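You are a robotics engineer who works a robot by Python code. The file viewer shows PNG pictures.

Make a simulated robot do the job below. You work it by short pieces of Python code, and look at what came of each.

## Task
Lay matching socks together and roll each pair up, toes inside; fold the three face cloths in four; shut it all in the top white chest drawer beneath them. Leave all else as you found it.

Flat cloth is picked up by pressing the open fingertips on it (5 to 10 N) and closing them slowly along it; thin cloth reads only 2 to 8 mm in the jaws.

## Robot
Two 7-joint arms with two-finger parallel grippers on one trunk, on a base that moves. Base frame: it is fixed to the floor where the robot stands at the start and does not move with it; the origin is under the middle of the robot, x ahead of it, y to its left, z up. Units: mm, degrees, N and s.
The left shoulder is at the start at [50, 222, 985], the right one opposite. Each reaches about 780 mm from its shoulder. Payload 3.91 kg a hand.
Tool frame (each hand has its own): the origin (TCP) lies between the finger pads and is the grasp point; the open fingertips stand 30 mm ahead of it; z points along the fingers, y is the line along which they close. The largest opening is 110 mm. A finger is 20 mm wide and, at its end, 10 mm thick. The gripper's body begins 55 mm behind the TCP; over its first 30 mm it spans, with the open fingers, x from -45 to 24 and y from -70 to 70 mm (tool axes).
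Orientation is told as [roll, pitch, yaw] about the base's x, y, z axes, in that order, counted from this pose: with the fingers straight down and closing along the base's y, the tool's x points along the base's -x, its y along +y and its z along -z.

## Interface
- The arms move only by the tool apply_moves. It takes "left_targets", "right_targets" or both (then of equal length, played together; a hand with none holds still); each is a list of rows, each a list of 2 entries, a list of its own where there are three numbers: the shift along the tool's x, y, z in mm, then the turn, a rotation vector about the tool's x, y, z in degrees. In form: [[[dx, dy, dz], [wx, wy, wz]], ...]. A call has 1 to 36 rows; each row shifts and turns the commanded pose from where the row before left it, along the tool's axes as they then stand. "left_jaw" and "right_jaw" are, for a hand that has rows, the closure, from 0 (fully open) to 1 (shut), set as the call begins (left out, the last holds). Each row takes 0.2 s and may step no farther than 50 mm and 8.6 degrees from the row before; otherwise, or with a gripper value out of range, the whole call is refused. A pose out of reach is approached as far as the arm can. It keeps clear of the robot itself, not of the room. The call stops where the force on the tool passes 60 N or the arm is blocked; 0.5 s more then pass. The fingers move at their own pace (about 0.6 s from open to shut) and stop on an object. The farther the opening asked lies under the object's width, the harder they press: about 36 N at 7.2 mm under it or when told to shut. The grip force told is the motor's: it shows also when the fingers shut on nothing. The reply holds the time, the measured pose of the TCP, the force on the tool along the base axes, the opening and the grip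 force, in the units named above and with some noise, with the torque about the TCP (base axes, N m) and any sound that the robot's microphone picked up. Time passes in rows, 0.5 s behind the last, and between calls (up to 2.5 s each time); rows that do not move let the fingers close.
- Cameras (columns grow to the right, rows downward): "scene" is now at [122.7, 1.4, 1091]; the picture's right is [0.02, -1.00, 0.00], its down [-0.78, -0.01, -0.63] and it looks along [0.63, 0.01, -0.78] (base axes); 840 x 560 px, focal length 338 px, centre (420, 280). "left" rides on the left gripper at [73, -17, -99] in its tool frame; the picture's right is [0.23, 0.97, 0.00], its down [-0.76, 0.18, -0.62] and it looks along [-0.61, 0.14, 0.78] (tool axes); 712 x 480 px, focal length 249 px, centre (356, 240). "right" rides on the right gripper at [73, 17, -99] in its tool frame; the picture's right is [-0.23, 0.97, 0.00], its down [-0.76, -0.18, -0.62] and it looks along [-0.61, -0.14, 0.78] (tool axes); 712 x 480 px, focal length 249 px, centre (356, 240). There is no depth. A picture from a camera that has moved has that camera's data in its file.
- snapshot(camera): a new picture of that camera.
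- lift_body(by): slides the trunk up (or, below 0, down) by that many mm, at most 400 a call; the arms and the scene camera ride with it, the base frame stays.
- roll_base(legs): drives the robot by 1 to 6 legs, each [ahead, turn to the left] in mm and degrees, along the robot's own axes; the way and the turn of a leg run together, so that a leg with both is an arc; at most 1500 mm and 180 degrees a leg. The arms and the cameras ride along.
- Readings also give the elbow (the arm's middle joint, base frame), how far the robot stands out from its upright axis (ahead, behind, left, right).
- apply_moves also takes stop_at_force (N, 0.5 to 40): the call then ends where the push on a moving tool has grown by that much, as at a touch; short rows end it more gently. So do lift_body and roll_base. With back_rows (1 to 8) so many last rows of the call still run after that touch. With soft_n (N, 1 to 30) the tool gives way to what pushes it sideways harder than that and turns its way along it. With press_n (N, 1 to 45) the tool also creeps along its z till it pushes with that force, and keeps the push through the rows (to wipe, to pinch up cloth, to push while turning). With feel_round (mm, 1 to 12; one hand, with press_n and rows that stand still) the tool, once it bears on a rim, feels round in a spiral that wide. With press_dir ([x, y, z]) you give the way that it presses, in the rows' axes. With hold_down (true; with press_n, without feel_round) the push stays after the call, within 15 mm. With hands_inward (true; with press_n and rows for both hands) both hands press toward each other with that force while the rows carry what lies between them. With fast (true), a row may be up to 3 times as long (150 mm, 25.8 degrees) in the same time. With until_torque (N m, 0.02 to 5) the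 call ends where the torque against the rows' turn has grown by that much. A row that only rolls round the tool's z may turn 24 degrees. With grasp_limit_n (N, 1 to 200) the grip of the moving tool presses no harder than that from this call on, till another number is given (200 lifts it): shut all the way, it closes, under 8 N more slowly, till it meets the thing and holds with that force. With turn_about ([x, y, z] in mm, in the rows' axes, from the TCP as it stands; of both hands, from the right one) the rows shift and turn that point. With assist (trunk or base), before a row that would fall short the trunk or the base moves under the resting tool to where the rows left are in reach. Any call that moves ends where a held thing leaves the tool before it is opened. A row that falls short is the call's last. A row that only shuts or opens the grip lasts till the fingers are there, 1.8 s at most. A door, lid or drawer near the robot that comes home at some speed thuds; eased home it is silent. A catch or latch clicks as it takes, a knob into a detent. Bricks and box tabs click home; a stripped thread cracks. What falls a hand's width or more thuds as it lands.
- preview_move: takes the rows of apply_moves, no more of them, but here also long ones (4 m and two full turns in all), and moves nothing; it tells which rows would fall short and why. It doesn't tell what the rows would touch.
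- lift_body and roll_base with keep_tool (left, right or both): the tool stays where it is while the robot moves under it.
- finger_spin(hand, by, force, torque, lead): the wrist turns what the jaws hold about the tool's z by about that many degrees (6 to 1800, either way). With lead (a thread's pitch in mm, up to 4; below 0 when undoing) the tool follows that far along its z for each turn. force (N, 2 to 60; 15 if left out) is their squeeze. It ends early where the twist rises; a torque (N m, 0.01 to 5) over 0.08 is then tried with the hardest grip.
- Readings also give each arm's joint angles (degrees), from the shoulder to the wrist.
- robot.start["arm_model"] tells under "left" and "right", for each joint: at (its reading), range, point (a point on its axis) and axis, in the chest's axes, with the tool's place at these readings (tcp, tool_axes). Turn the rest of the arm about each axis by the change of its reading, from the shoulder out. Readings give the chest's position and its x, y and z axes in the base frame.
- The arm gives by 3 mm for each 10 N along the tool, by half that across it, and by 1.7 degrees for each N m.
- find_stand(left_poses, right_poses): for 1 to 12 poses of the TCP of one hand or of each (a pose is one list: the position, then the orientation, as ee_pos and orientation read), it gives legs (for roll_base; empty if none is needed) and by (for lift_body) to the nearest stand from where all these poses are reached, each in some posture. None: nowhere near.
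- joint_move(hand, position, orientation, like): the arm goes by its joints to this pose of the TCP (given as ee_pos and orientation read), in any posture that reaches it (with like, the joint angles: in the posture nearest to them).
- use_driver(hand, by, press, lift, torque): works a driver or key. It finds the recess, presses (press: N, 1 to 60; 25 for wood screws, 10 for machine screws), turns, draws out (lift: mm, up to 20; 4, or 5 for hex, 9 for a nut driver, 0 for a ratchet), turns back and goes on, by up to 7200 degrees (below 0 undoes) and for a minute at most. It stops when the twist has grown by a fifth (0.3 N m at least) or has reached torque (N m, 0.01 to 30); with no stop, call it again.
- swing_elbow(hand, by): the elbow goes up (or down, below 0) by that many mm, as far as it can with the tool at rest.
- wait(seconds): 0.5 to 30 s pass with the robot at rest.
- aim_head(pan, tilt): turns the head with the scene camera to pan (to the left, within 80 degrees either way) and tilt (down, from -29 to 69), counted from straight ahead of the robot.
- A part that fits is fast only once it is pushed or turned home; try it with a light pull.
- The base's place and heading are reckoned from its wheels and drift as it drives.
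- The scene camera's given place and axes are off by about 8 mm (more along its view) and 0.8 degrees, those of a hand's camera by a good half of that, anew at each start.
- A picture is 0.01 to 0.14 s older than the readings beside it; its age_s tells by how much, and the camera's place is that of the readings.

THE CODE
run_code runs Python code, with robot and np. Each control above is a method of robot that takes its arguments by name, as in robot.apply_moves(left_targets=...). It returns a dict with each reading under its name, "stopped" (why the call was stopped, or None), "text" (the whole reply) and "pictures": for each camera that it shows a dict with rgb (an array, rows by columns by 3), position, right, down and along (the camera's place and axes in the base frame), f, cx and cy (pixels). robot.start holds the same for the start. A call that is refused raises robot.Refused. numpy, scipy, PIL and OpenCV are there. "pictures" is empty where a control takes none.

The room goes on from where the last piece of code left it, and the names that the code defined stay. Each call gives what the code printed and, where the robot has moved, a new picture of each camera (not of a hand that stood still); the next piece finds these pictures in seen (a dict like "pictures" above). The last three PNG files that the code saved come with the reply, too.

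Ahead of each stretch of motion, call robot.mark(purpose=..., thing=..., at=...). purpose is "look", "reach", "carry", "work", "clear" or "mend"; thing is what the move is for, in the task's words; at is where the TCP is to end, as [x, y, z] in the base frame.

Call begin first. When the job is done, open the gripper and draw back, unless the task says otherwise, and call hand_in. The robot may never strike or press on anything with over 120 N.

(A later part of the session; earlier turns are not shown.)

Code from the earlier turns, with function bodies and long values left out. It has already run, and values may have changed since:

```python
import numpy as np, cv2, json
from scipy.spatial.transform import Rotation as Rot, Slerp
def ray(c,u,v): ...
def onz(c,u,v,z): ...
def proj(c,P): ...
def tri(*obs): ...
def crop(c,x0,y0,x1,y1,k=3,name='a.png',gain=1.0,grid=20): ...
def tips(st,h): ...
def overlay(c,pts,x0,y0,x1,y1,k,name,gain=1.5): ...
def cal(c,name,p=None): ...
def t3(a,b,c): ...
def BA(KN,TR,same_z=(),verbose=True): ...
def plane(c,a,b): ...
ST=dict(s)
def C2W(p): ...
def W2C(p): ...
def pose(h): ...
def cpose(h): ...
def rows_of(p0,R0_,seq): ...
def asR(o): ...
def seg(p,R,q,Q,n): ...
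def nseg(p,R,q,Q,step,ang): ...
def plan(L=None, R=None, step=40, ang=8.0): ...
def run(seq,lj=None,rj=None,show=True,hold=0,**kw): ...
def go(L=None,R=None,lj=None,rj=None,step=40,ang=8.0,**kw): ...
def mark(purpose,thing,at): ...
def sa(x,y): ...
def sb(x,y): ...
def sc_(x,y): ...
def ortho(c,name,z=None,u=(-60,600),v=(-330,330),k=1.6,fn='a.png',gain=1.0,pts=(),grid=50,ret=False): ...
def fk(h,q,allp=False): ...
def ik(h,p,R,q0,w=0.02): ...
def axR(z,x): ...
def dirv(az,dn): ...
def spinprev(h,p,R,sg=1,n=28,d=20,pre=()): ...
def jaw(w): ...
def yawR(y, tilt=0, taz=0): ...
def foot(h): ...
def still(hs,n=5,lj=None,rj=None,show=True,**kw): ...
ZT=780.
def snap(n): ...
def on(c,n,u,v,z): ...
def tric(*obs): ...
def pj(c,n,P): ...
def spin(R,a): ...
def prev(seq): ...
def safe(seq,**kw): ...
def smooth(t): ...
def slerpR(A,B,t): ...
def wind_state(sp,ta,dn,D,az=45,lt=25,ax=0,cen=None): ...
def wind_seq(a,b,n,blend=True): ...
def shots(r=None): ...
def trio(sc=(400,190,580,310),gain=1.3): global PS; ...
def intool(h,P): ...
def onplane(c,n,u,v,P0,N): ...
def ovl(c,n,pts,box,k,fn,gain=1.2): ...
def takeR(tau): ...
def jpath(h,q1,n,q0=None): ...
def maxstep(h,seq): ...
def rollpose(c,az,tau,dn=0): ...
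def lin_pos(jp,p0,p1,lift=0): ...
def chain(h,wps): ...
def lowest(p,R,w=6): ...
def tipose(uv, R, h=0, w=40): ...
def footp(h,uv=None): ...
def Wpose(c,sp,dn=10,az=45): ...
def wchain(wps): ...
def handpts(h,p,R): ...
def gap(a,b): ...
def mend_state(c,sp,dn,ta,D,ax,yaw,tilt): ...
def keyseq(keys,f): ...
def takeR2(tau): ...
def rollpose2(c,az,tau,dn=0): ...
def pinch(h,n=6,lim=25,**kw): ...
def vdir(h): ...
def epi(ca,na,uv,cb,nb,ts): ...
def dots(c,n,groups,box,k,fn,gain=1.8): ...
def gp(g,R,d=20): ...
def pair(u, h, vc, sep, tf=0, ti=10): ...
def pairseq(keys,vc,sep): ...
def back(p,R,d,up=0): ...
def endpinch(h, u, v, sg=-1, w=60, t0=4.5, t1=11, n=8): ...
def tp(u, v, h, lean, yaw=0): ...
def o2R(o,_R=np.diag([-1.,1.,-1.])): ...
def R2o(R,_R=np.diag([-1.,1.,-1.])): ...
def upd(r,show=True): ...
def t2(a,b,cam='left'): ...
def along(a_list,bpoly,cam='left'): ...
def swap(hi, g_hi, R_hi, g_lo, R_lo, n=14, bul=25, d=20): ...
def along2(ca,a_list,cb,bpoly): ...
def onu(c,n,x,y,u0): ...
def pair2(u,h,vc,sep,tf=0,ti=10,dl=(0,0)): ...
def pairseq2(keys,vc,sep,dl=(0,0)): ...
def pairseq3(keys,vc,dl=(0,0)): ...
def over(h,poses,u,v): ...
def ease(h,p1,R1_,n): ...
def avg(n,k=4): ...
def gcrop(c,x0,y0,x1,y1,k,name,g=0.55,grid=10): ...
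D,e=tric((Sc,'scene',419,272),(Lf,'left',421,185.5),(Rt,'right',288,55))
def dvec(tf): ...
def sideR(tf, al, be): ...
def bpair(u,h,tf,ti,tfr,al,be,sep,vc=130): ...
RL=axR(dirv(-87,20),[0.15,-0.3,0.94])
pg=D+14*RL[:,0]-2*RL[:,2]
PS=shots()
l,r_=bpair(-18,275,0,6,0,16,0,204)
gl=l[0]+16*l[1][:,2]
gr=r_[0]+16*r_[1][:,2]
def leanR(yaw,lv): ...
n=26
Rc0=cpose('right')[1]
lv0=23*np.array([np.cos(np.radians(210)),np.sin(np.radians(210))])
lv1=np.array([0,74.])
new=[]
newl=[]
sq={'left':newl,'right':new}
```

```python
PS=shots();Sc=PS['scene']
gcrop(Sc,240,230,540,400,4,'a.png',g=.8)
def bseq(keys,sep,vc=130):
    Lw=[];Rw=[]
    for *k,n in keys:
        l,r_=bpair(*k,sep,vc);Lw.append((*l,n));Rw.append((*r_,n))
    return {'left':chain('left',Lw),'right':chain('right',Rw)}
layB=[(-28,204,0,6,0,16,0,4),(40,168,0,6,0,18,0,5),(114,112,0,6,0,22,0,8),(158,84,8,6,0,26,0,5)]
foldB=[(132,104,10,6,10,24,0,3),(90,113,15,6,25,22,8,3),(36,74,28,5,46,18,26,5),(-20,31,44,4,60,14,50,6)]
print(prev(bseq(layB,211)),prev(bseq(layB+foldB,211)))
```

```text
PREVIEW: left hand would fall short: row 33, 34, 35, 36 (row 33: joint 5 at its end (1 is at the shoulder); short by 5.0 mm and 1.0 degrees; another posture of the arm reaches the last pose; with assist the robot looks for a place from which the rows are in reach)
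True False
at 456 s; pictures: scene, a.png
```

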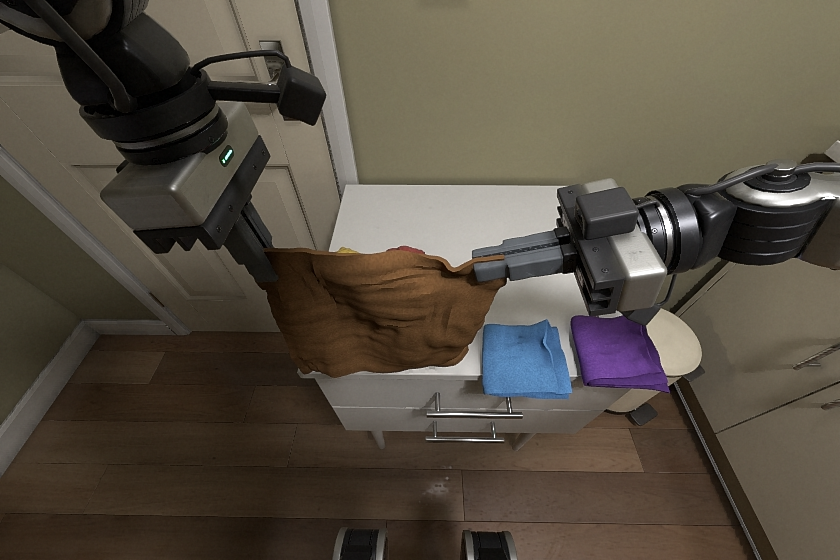

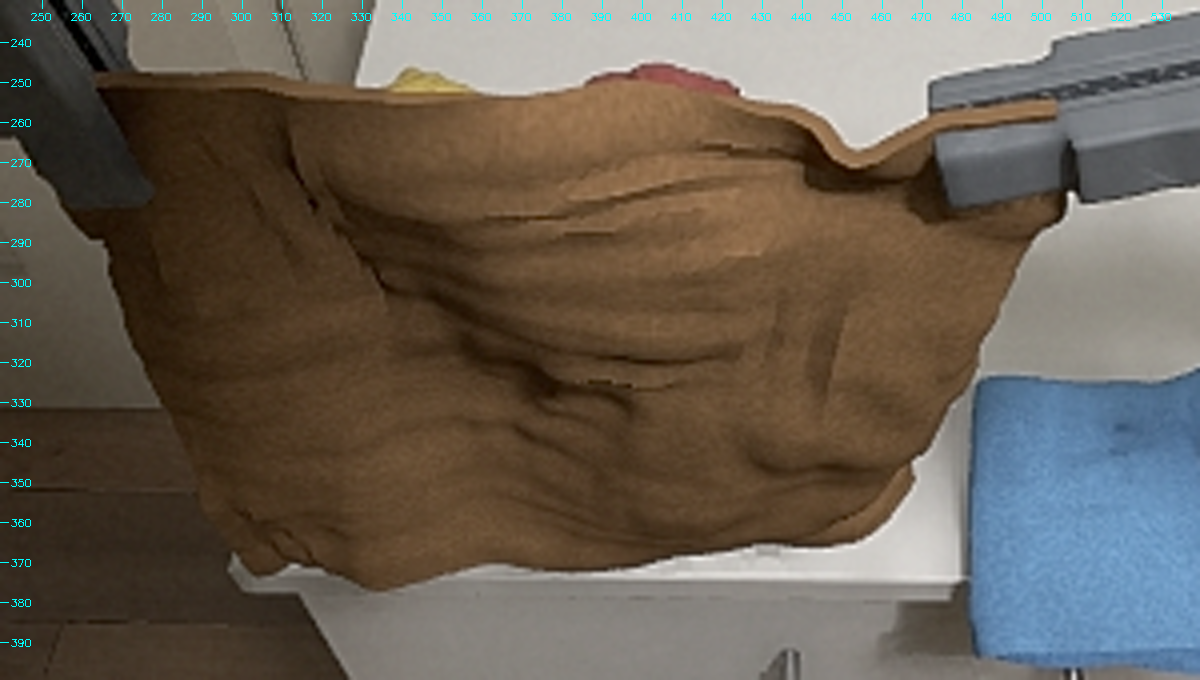

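```python
layB=[(-46,250,0,6,0,14,0,2),(-46,195,0,6,0,14,0,3),(40,164,0,6,0,18,0,7),(114,112,0,6,0,22,0,8),(156,84,8,6,0,25,0,5)]
sq=bseq(layB,211)
mark('work','brown face cloth',sq['right'][-1][0])
safe(sq)
PS=shots()
ortho(PS['scene'],'scene',u=(-80,260),v=(-60,300),k=3,fn='b.png',gain=1.5)
```

```text
t 461.5 stopped None
  left c [153.5 237.  879.7] o [-8.   5.9 89.2] F [-0.5, -1.2, -0.7] open 3.1 gf 22.1 q [87, 37, -106, 90, -96, 63, -35]
  right c [155.1  11.2 871.1] o [ -0.4 -65.4  90.4] F [-0.8, -1.2, -0.9] open 3.1 gf 22.2 q [76, 33, -113, 67, -4, 48, 67]
at 462 s; pictures: scene, right, left, b.png
```

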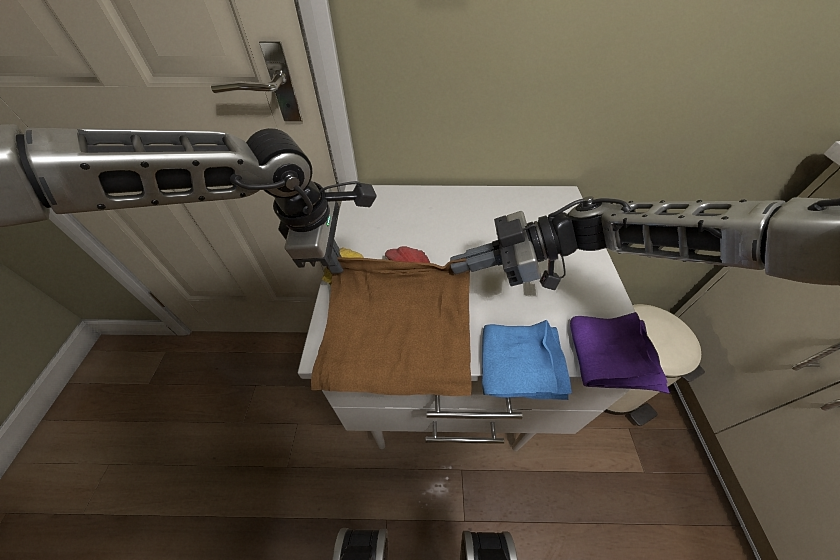

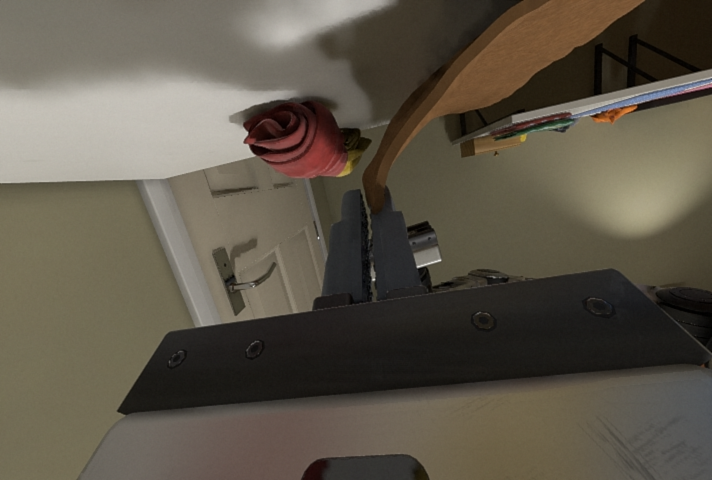

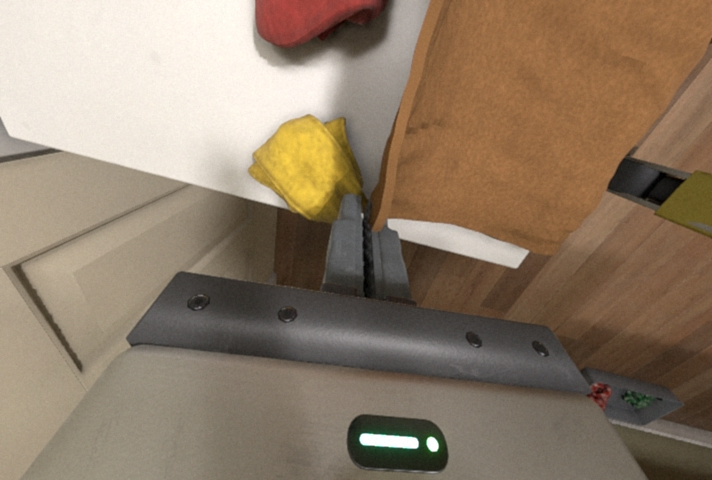

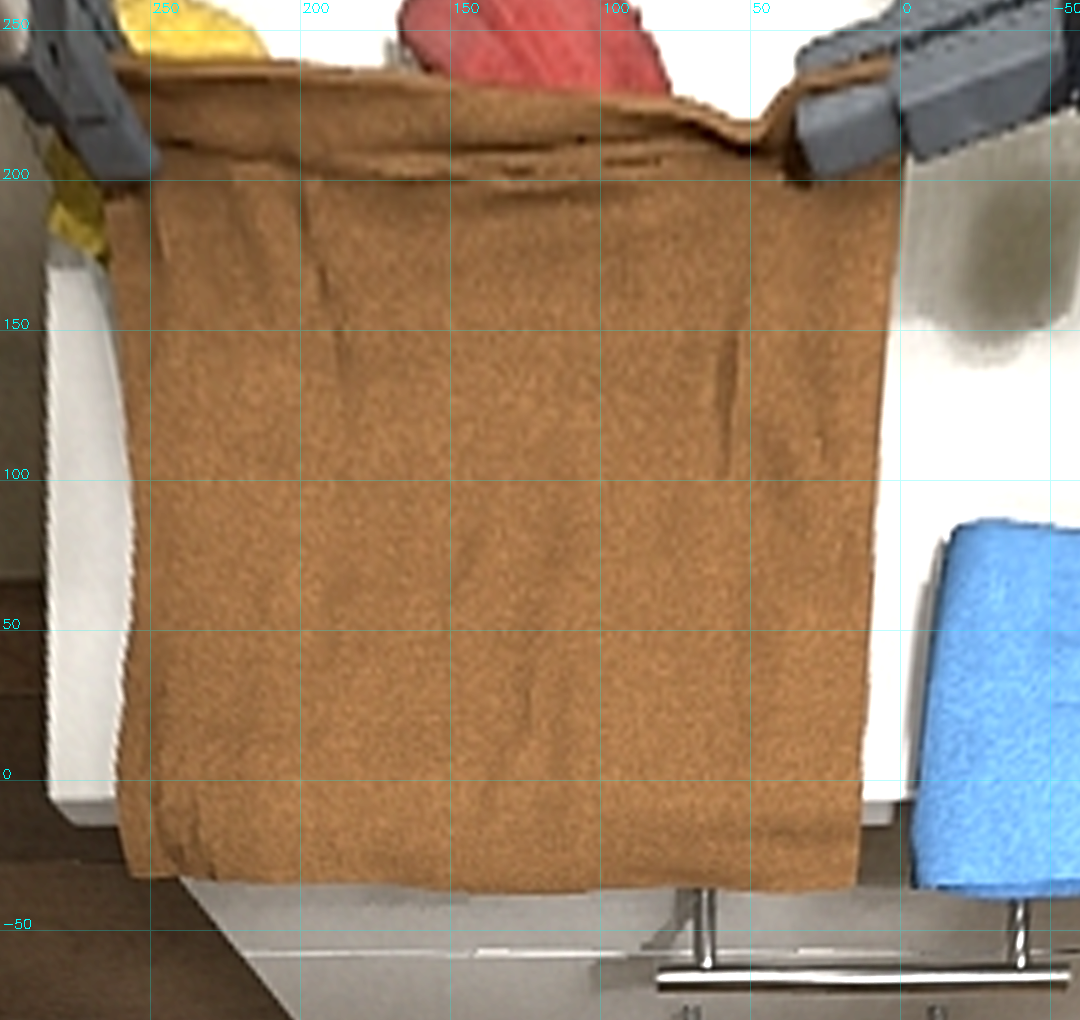

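```python
ok=None
for tf,ti in[(44,8),(44,12),(40,14),(36,16),(32,18)]:
    fB=[(132,104,10,6,10,24,0,3),(90,113,14,(6+ti)/2,25,22,8,3),(36,74,tf*.6,ti*.85,46,18,26,5),(-17,31,tf,ti,60,14,50,6)]
    sq=bseq(fB,208,134)
    (pl_,Rl_),(pr_,Rr_)=sq['left'][-1],sq['right'][-1]
    o={'left':sq['left']+seg(pl_,Rl_,pl_-32*Rl_[:,2]+[0,6,0],Rl_,3),'right':sq['right']+seg(pr_,Rr_,pr_-40*Rr_[:,2],Rr_,3)}
    if prev(o): ok=(tf,ti);break
print(ok,over('right',sq['right'],(-45,105),(-285,-3)))
assert ok
mark('work','brown face cloth',pr_)
safe(sq)
PS=shots()
ortho(PS['scene'],'scene',z=ZT+6,u=(-80,160),v=(-60,300),k=3,fn='b.png',gain=1.5)
```

```text
PREVIEW: left hand would fall short: row 14, 15, 16, 17 (row 14: joint 5 at its end (1 is at the shoulder); short by 4.0 mm and 1.0 degrees; another posture of the arm reaches the last pose; with assist the robot looks for a place from which the rows are in reach)
PREVIEW: left hand would fall short: row 14, 15, 16, 17 (row 14: joint 5 at its end (1 is at the shoulder); short by 6.0 mm and 1.0 degrees; another posture of the arm reaches the last pose; with assist the robot looks for a place from which the rows are in reach)
PREVIEW: left hand would fall short: row 15, 16, 17 (row 15: joint 5 at its end (1 is at the shoulder); short by 8.0 mm and 2.0 degrees; another posture of the arm reaches the last pose; with assist the robot looks for a place from which the rows are in reach)
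(36, 16) 815.9990743699216
t 467.8 stopped None
  left c [-26.  242.6 822. ] o [-37.2  13.1  80.5] F [4.2, -5.1, -1.6] open 3.1 gf 22.3 q [-24, 17, -10, 134, -164, 68, -76]
  right c [-13.6  20.  822.9] o [-31.6 -29.1 163.6] F [1.9, 0.7, -0.8] open 3.1 gf 22.8 q [90, 34, -133, 102, -38, 28, 45]
at 468 s; pictures: scene, right, left, b.png
```

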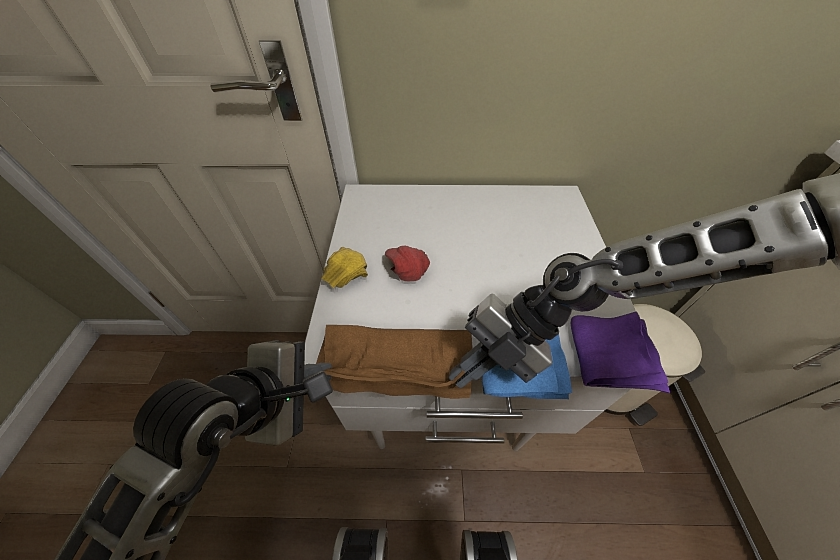

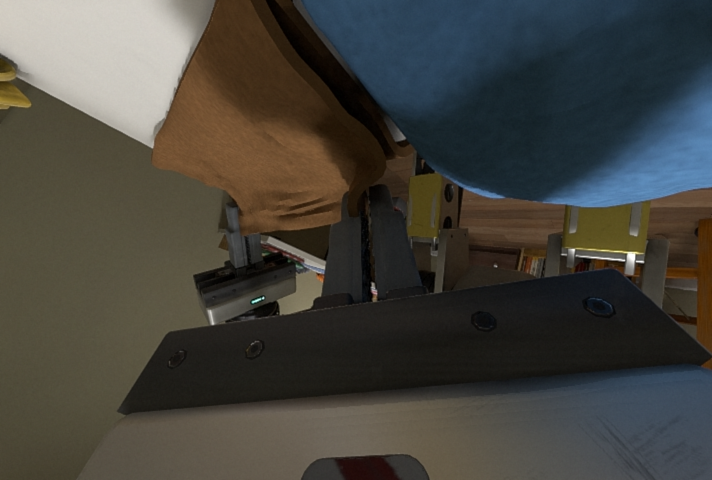

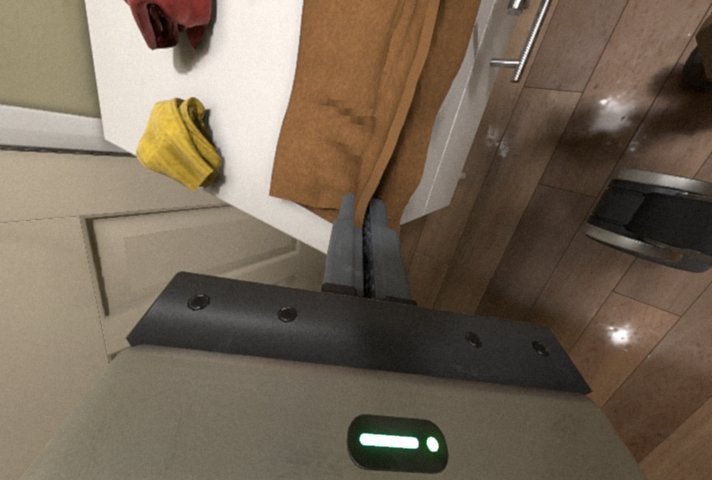

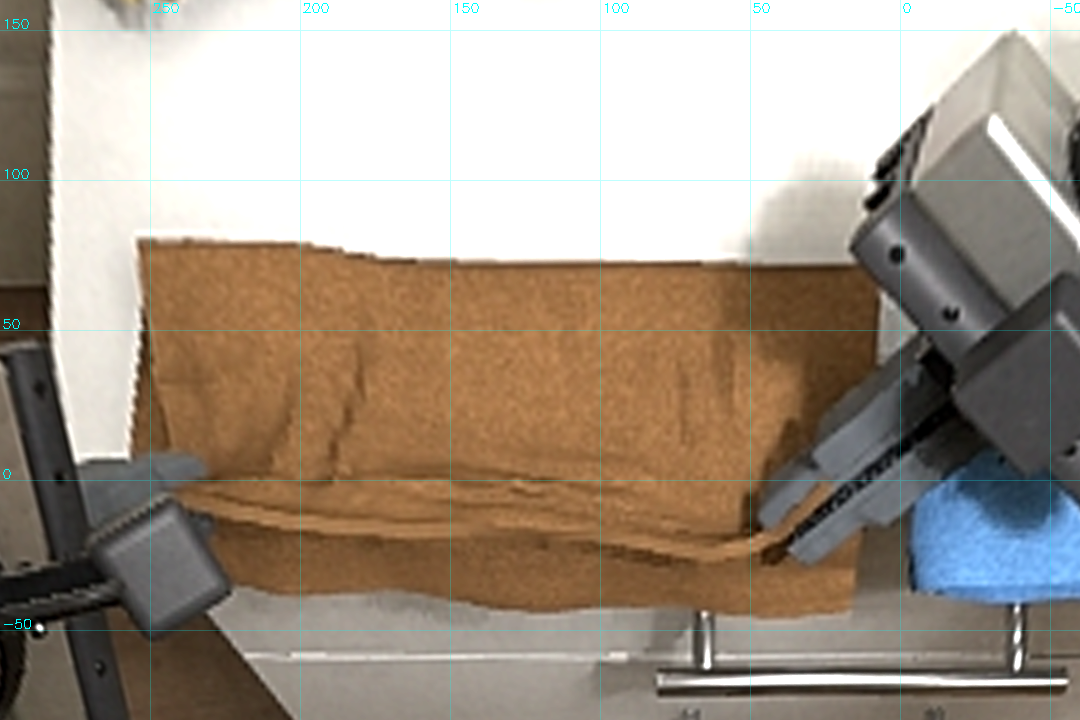

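```python
(pl_,Rl_),(pr_,Rr_)=cpose('left'),cpose('right')
sq={'left':chain('left',[(pl_+[0,0,1],Rl_,2),(pl_-30*Rl_[:,2]+[0,6,0],Rl_,3),(pl_-45*Rl_[:,2]+[8,20,14],Rot.from_euler('y',10,degrees=True).as_matrix()@Rl_,2)]),
    'right':chain('right',[(pr_+[0,0,1],Rr_,2),(pr_-36*Rr_[:,2],Rr_,3),(pr_-75*Rr_[:,2]+[0,0,8],Rr_,2)])}
mark('clear','brown face cloth',sq['right'][-1][0])
safe(sq,lj=jaw(13),rj=jaw(13))
PS=shots()
ortho(PS['scene'],'scene',z=ZT+6,u=(-80,160),v=(-60,300),k=3,fn='a.png',gain=1.5)
ortho(PS['left'],'left',z=ZT+5,u=(-70,130),v=(160,300),k=4,fn='b.png',gain=1.1,grid=20)
```

```text
t 470.1 stopped None
  left c [-44.1 274.5 872. ] o [-27.1  14.3  82.9] F [2.6, -2.3, -1.7] open 13.2 gf 0.2 q [-18, 22, -2, 143, -151, 91, -70]
  right c [  5.  -27.3 887.5] o [-31.7 -29.1 163.6] F [-0.9, -0.6, -1.2] open 13.2 gf 0.1 q [97, 46, -128, 106, -42, 41, 48]
at 470 s; pictures: scene, right, left, a.png, b.png
```

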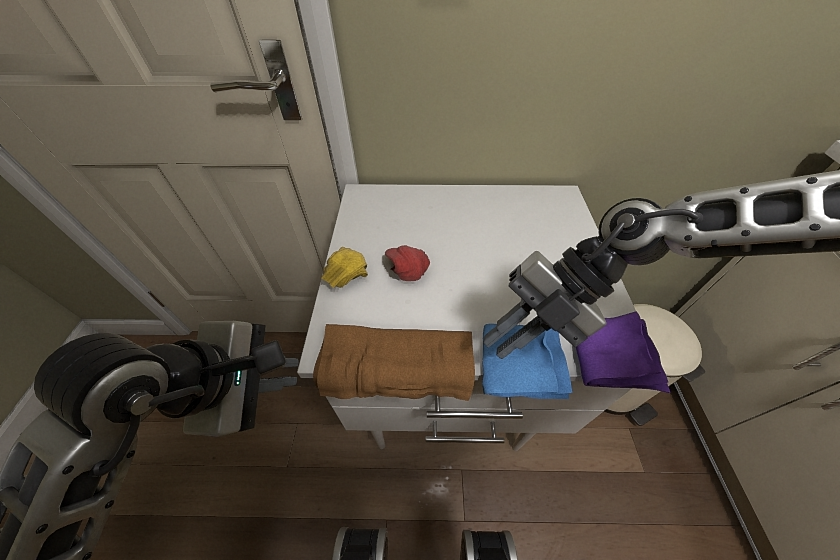

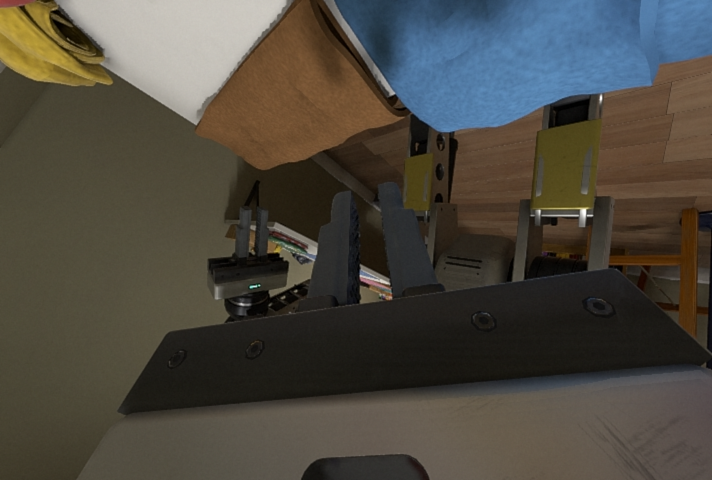

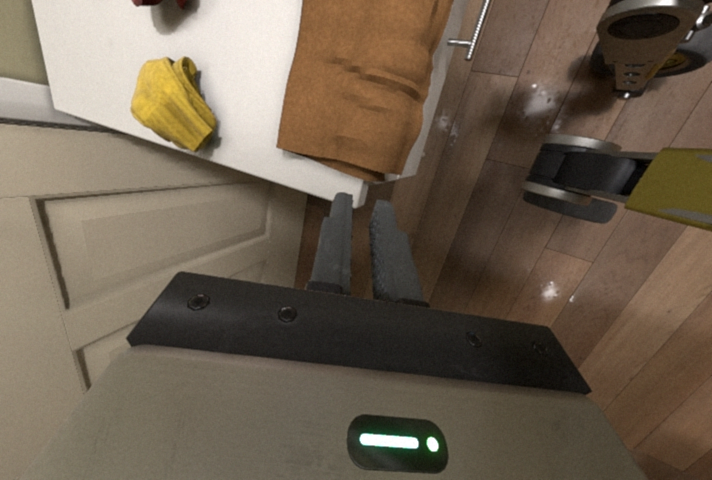

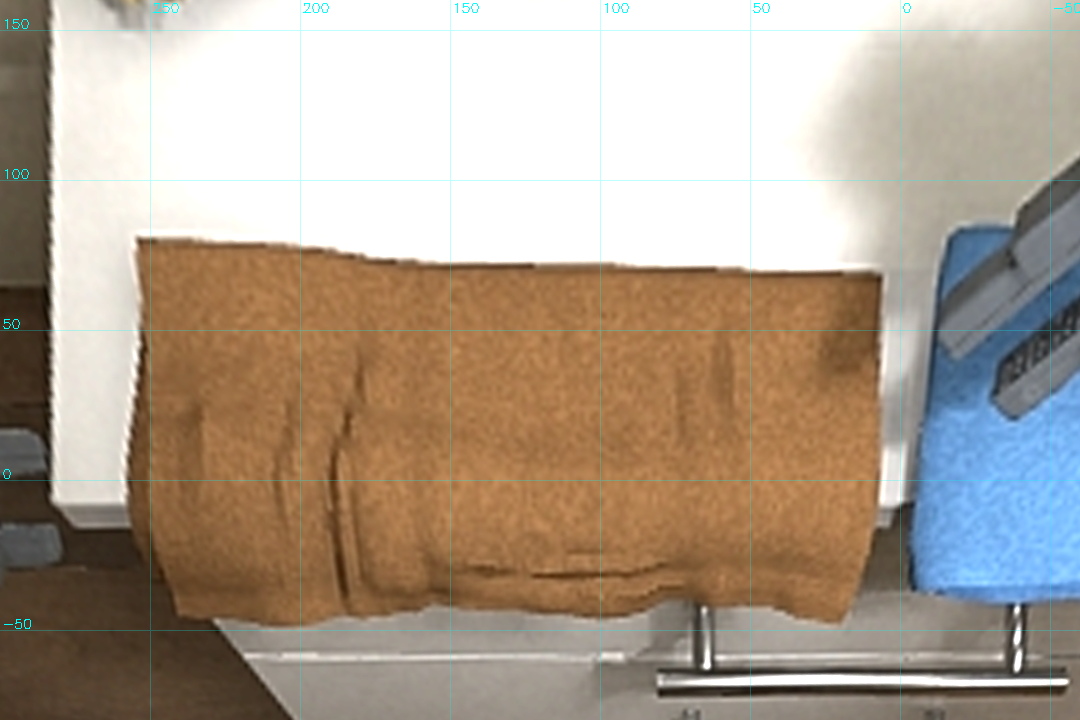

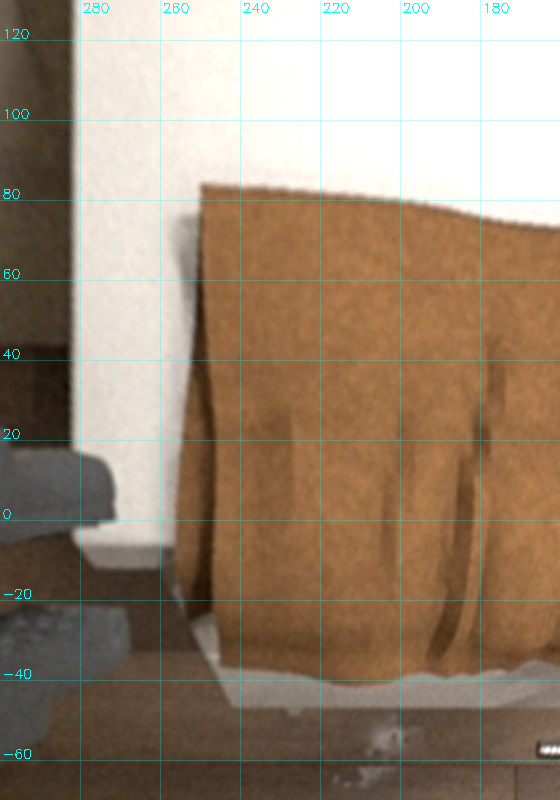

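```python
Rp=yawR(0,4.5,-90);pp,_=tipose((20,233),Rp,22,60)
RRh=axR(dirv(30,20),dirv(120,0));pRh=np.array([30,-200,905.])
Rq=chain('right',[((25,-130,925),slerpR(cpose('right')[1],RRh,.5),10),(pRh,RRh,10)])
Lq=chain('left',[((10,250,880),slerpR(cpose('left')[1],Rp,.6),11),(pp+[0,3,16],Rp,7),(pp,Rp,2)])
keysB=[(20,194,36,-11,3),(20,165,60,-5,2),(19,130,66,6,2),(18,94,52,18,2),(17,58,26,29,4)]
fut=[tp(*k[:4]) for k in keysB]+[tp(17,15,30,22,0),tp(17,0,50,18,5)]
print(maxstep('right',Rq),min(lowest(*a,14) for a in Rq),min(gap(a,b) for a,b in zip(Lq,Rq)),min(gap(a,Rq[-1]) for a in fut))
print(prev({'left':Lq,'right':Rq}),prev({'left':Lq+fut}))
PS=shots();ortho(PS['scene'],'scene',z=ZT+6,u=(-80,160),v=(-60,300),k=3,fn='a.png',gain=1.5)
```

```text
(np.float64(11.11029315829018), np.float64(8.736039614586485)) 855.5709297770669 211.01465558392528 54.573606686683796
PREVIEW: left hand would fall short: row 25, 26, 27 (row 25: the arm would meet the other arm; short by 30.0 mm and 7.0 degrees; the last pose is in reach with the trunk moved by -50.0 mm; with assist the robot looks for a place from which the rows are in reach)
True False
at 471 s; pictures: scene, a.png
```

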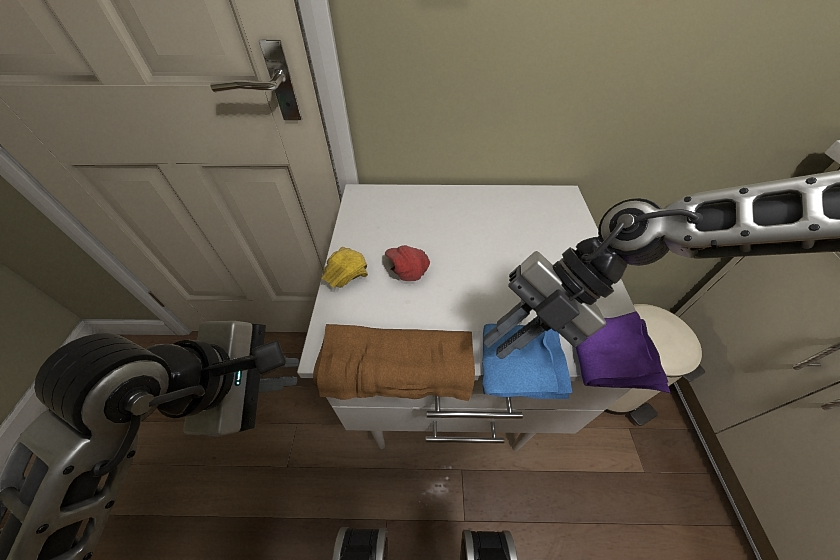

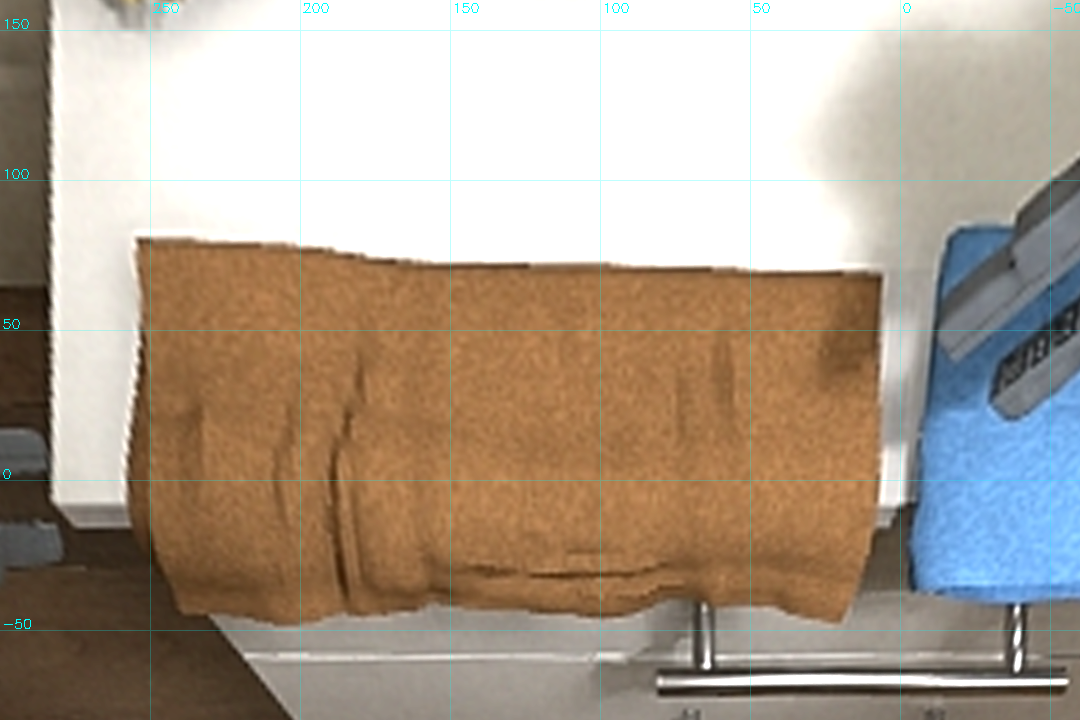

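```python
pRh=np.array([30,-235,905.])
Rq=chain('right',[((25,-150,925),slerpR(cpose('right')[1],RRh,.5),11),(pRh,RRh,11)])
Lq=chain('left',[((10,250,880),slerpR(cpose('left')[1],Rp,.6),12),(pp+[0,3,16],Rp,8),(pp,Rp,2)])
mark('reach','brown face cloth',pp)
safe({'left':Lq,'right':Rq},lj=jaw(60),rj=jaw(40))
print(prev({'left':fut}))
PS=shots()
ortho(PS['left'],'left',z=ZT+5,u=(-70,130),v=(110,310),k=4,fn='b.png',gain=1.2,grid=20,pts=foot('left'))
```

```text
t 478.6 stopped None
  left c [ 20.5 235.8 834.5] o [-4.9  0.  -0. ] F [1.3, -0.5, 1.7] open 60.0 gf 0.1 q [31, 37, -48, 113, -128, 100, -126]
  right c [  31.2 -235.   904.7] o [ 70.2  -0.4 -59.7] F [0.5, 2.9, 2.4] open 40.3 gf 0.1 q [-49, 70, 13, 120, -165, -6, -49]
True
at 479 s; pictures: scene, right, left, b.png
```

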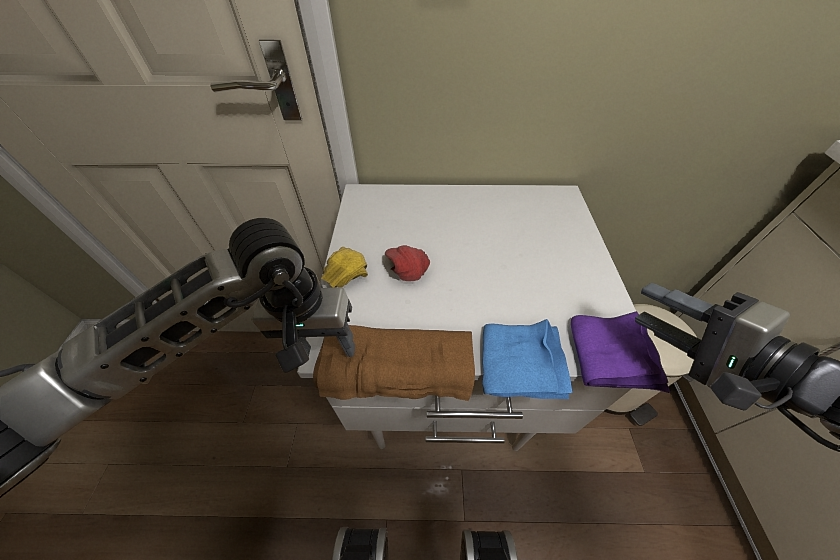

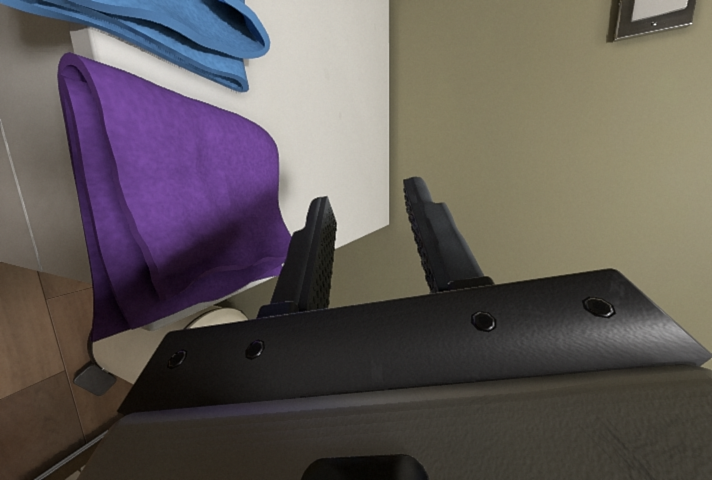

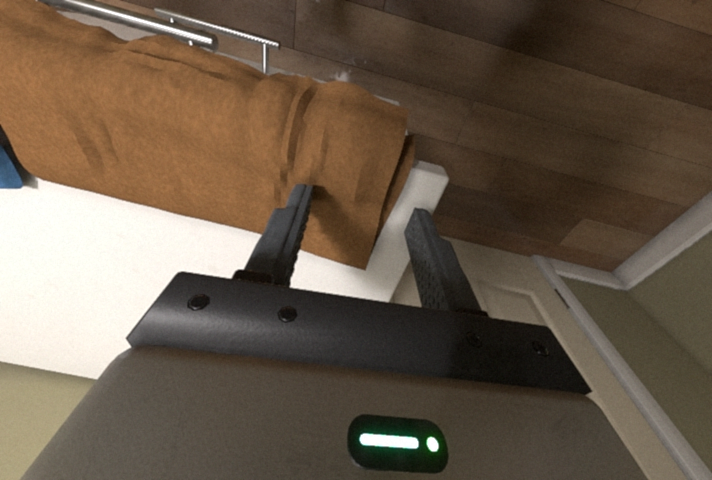

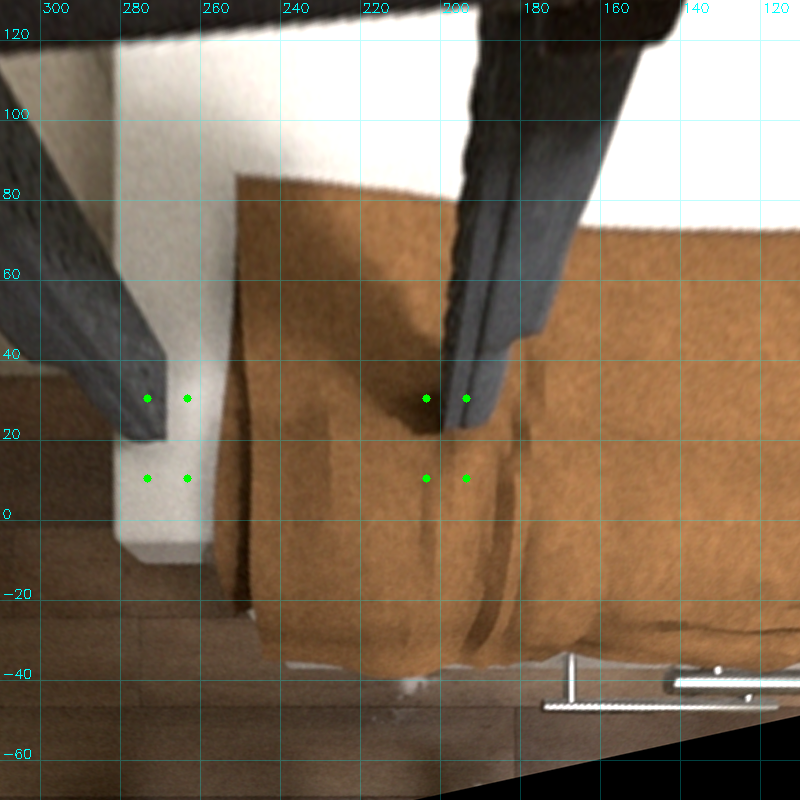

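```python
mark('reach','brown face cloth',tipose((22,230),Rp,0,60)[0])
r=endpinch('left',22,230)
assert 6<ST['left_opening']<14
keysB=[(22,191,36,-11,3),(22,162,60,-5,2),(21,128,66,6,2),(19,92,52,18,2),(17,59,26,29,4)]
sq={'left':chain('left',[(*tp(*k[:4]),k[4]) for k in keysB])}
mark('work','brown face cloth',tp(*keysB[-1][:4])[0])
safe(sq)
PS=shots()
gcrop(PS['scene'],350,290,550,420,6,'a.png',g=.8)
ortho(PS['left'],'left',z=ZT+10,u=(-70,130),v=(-40,170),k=4,fn='b.png',gain=1.3,grid=20,pts=foot('left'))
```

```text
t 480.2 stopped None
  left c [ 21.7 232.3 813.2] o [-4.7 -0.1  0. ] F [0.3, 1.2, 8.2] open 60.0 gf 0.0 q [30, 36, -50, 110, -131, 96, -127]
  right c [  31.1 -235.1  904.7] o [ 70.1  -0.3 -59.9] F [0.5, 1.7, 2.3] open 40.3 gf 0.1 q [-49, 70, 13, 120, -165, -5, -49]
t 482.0 stopped None
  left c [ 22.5 211.2 814.1] o [-11.2  -0.2   0.1] F [1.1, -0.3, 7.8] open 13.2 gf 22.0 q [29, 35, -48, 110, -128, 92, -128]
  right c [  30.7 -235.   904.7] o [ 70.1  -0.3 -59.9] F [-0.2, 1.8, 0.6] open 40.3 gf 0.0 q [-49, 70, 13, 120, -165, -5, -49]
t 485.1 stopped None
  left c [ 16.4  45.  827.1] o [29.5  0.5 -0. ] F [0.7, 1.7, 2.6] open 12.7 gf 23.8 q [64, -10, -95, 68, -117, 110, -99]
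  right c [  31.1 -234.7  904.8] o [ 70.   -0.3 -59.9] F [-0.6, 1.5, 1.4] open 40.3 gf 0.0 q [-49, 70, 13, 120, -165, -5, -49]
at 485 s; pictures: scene, left, a.png, b.png
```

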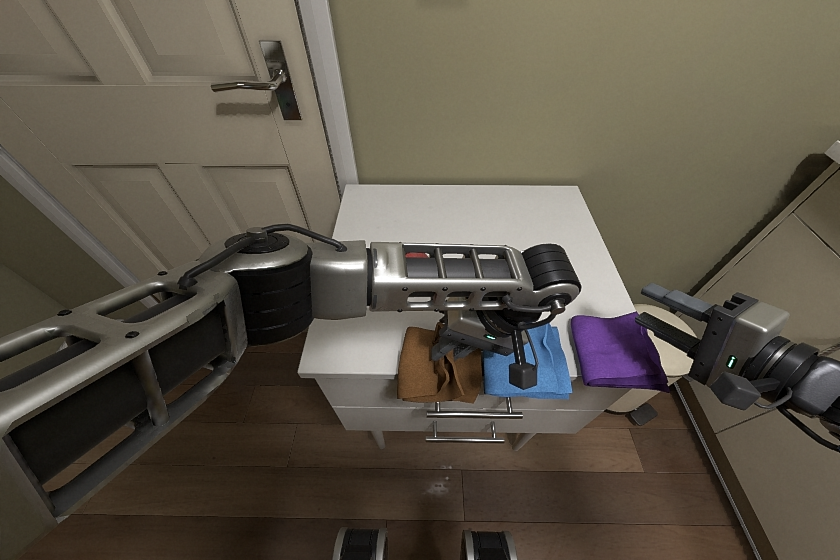

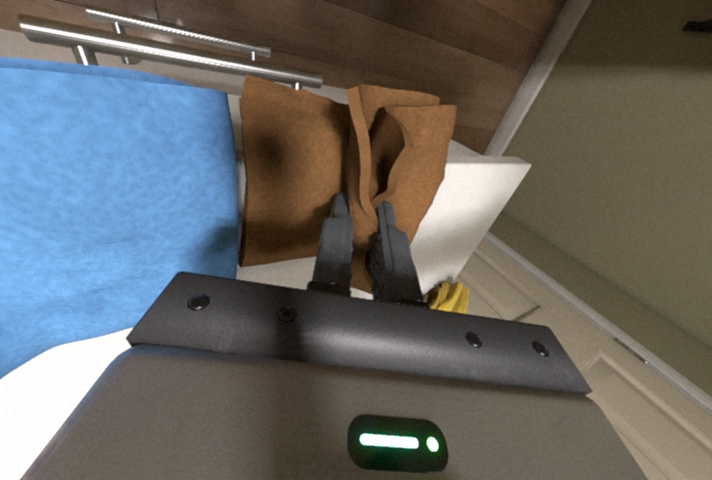

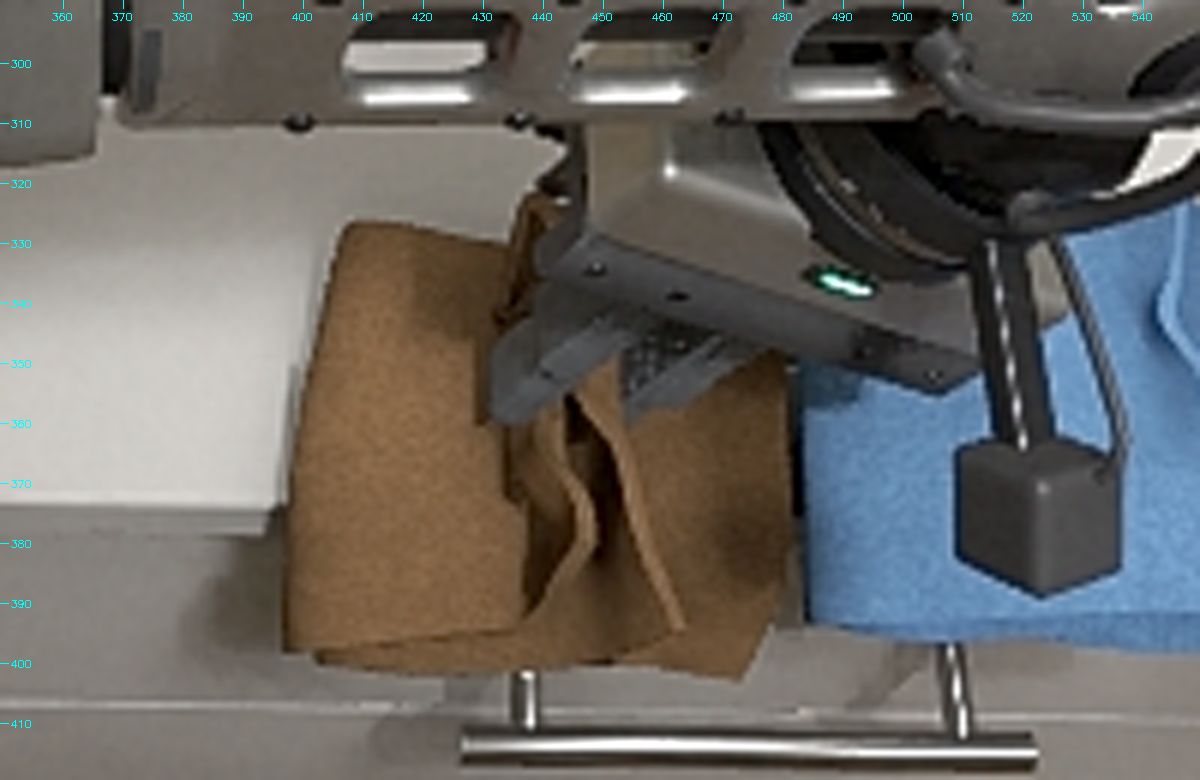

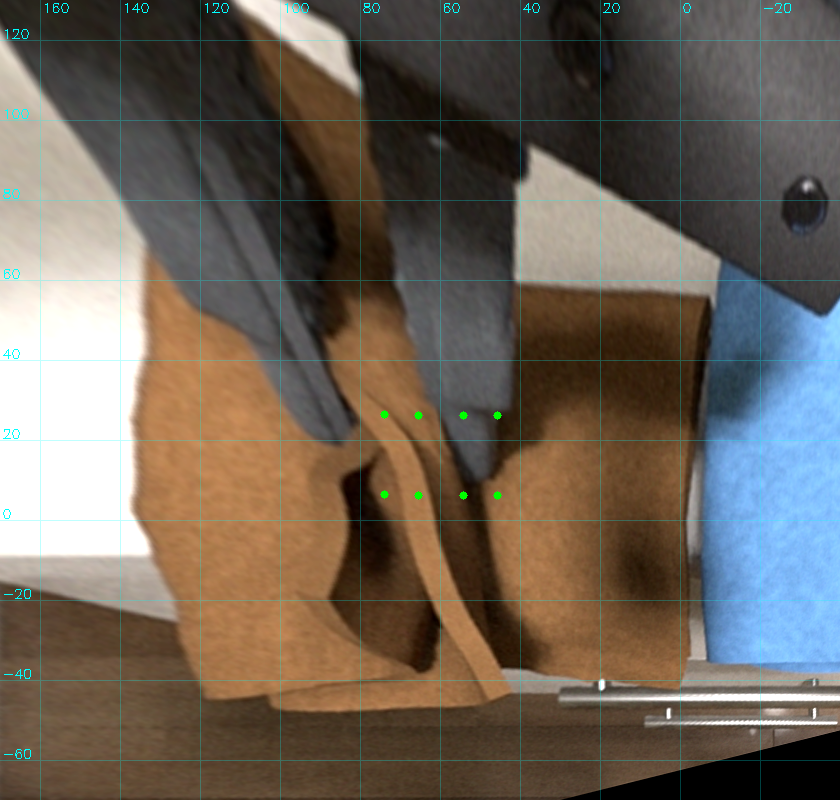

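```python
print(tric((PS['scene'],'scene',473,403),(PS['left'],'left',245,76)))
safe({'left':chain('left',[(*tp(18,45,26,28),3)])},show=False)
sq={'left':chain('left',[(*tp(18,36,27,26,1),2),(*tp(18,12,31,21,3),3),(*tp(18,-10,44,15,8),3),(*tp(10,-12,78,8,18),2)])}
mark('clear','brown face cloth',sq['left'][-1][0])
safe(sq,lj=jaw(36))
PS=shots()
gcrop(PS['scene'],350,290,550,420,6,'a.png',g=.8)
```

```text
(array([-35. ,   8.1, 743.3]), [0.5, 0.5])
t 488.8 stopped None
  left c [ 10.1 -15.6 888.6] o [ 7.6 -2.5 18.2] F [0.2, -0.9, -0.3] open 35.8 gf 0.1 q [70, -7, -87, 80, -110, 100, -75]
  right c [  31.1 -235.   904.6] o [ 70.1  -0.3 -59.9] F [-0.6, 1.0, 0.4] open 40.3 gf 0.0 q [-49, 70, 13, 120, -165, -5, -49]
at 489 s; pictures: scene, left, a.png
```

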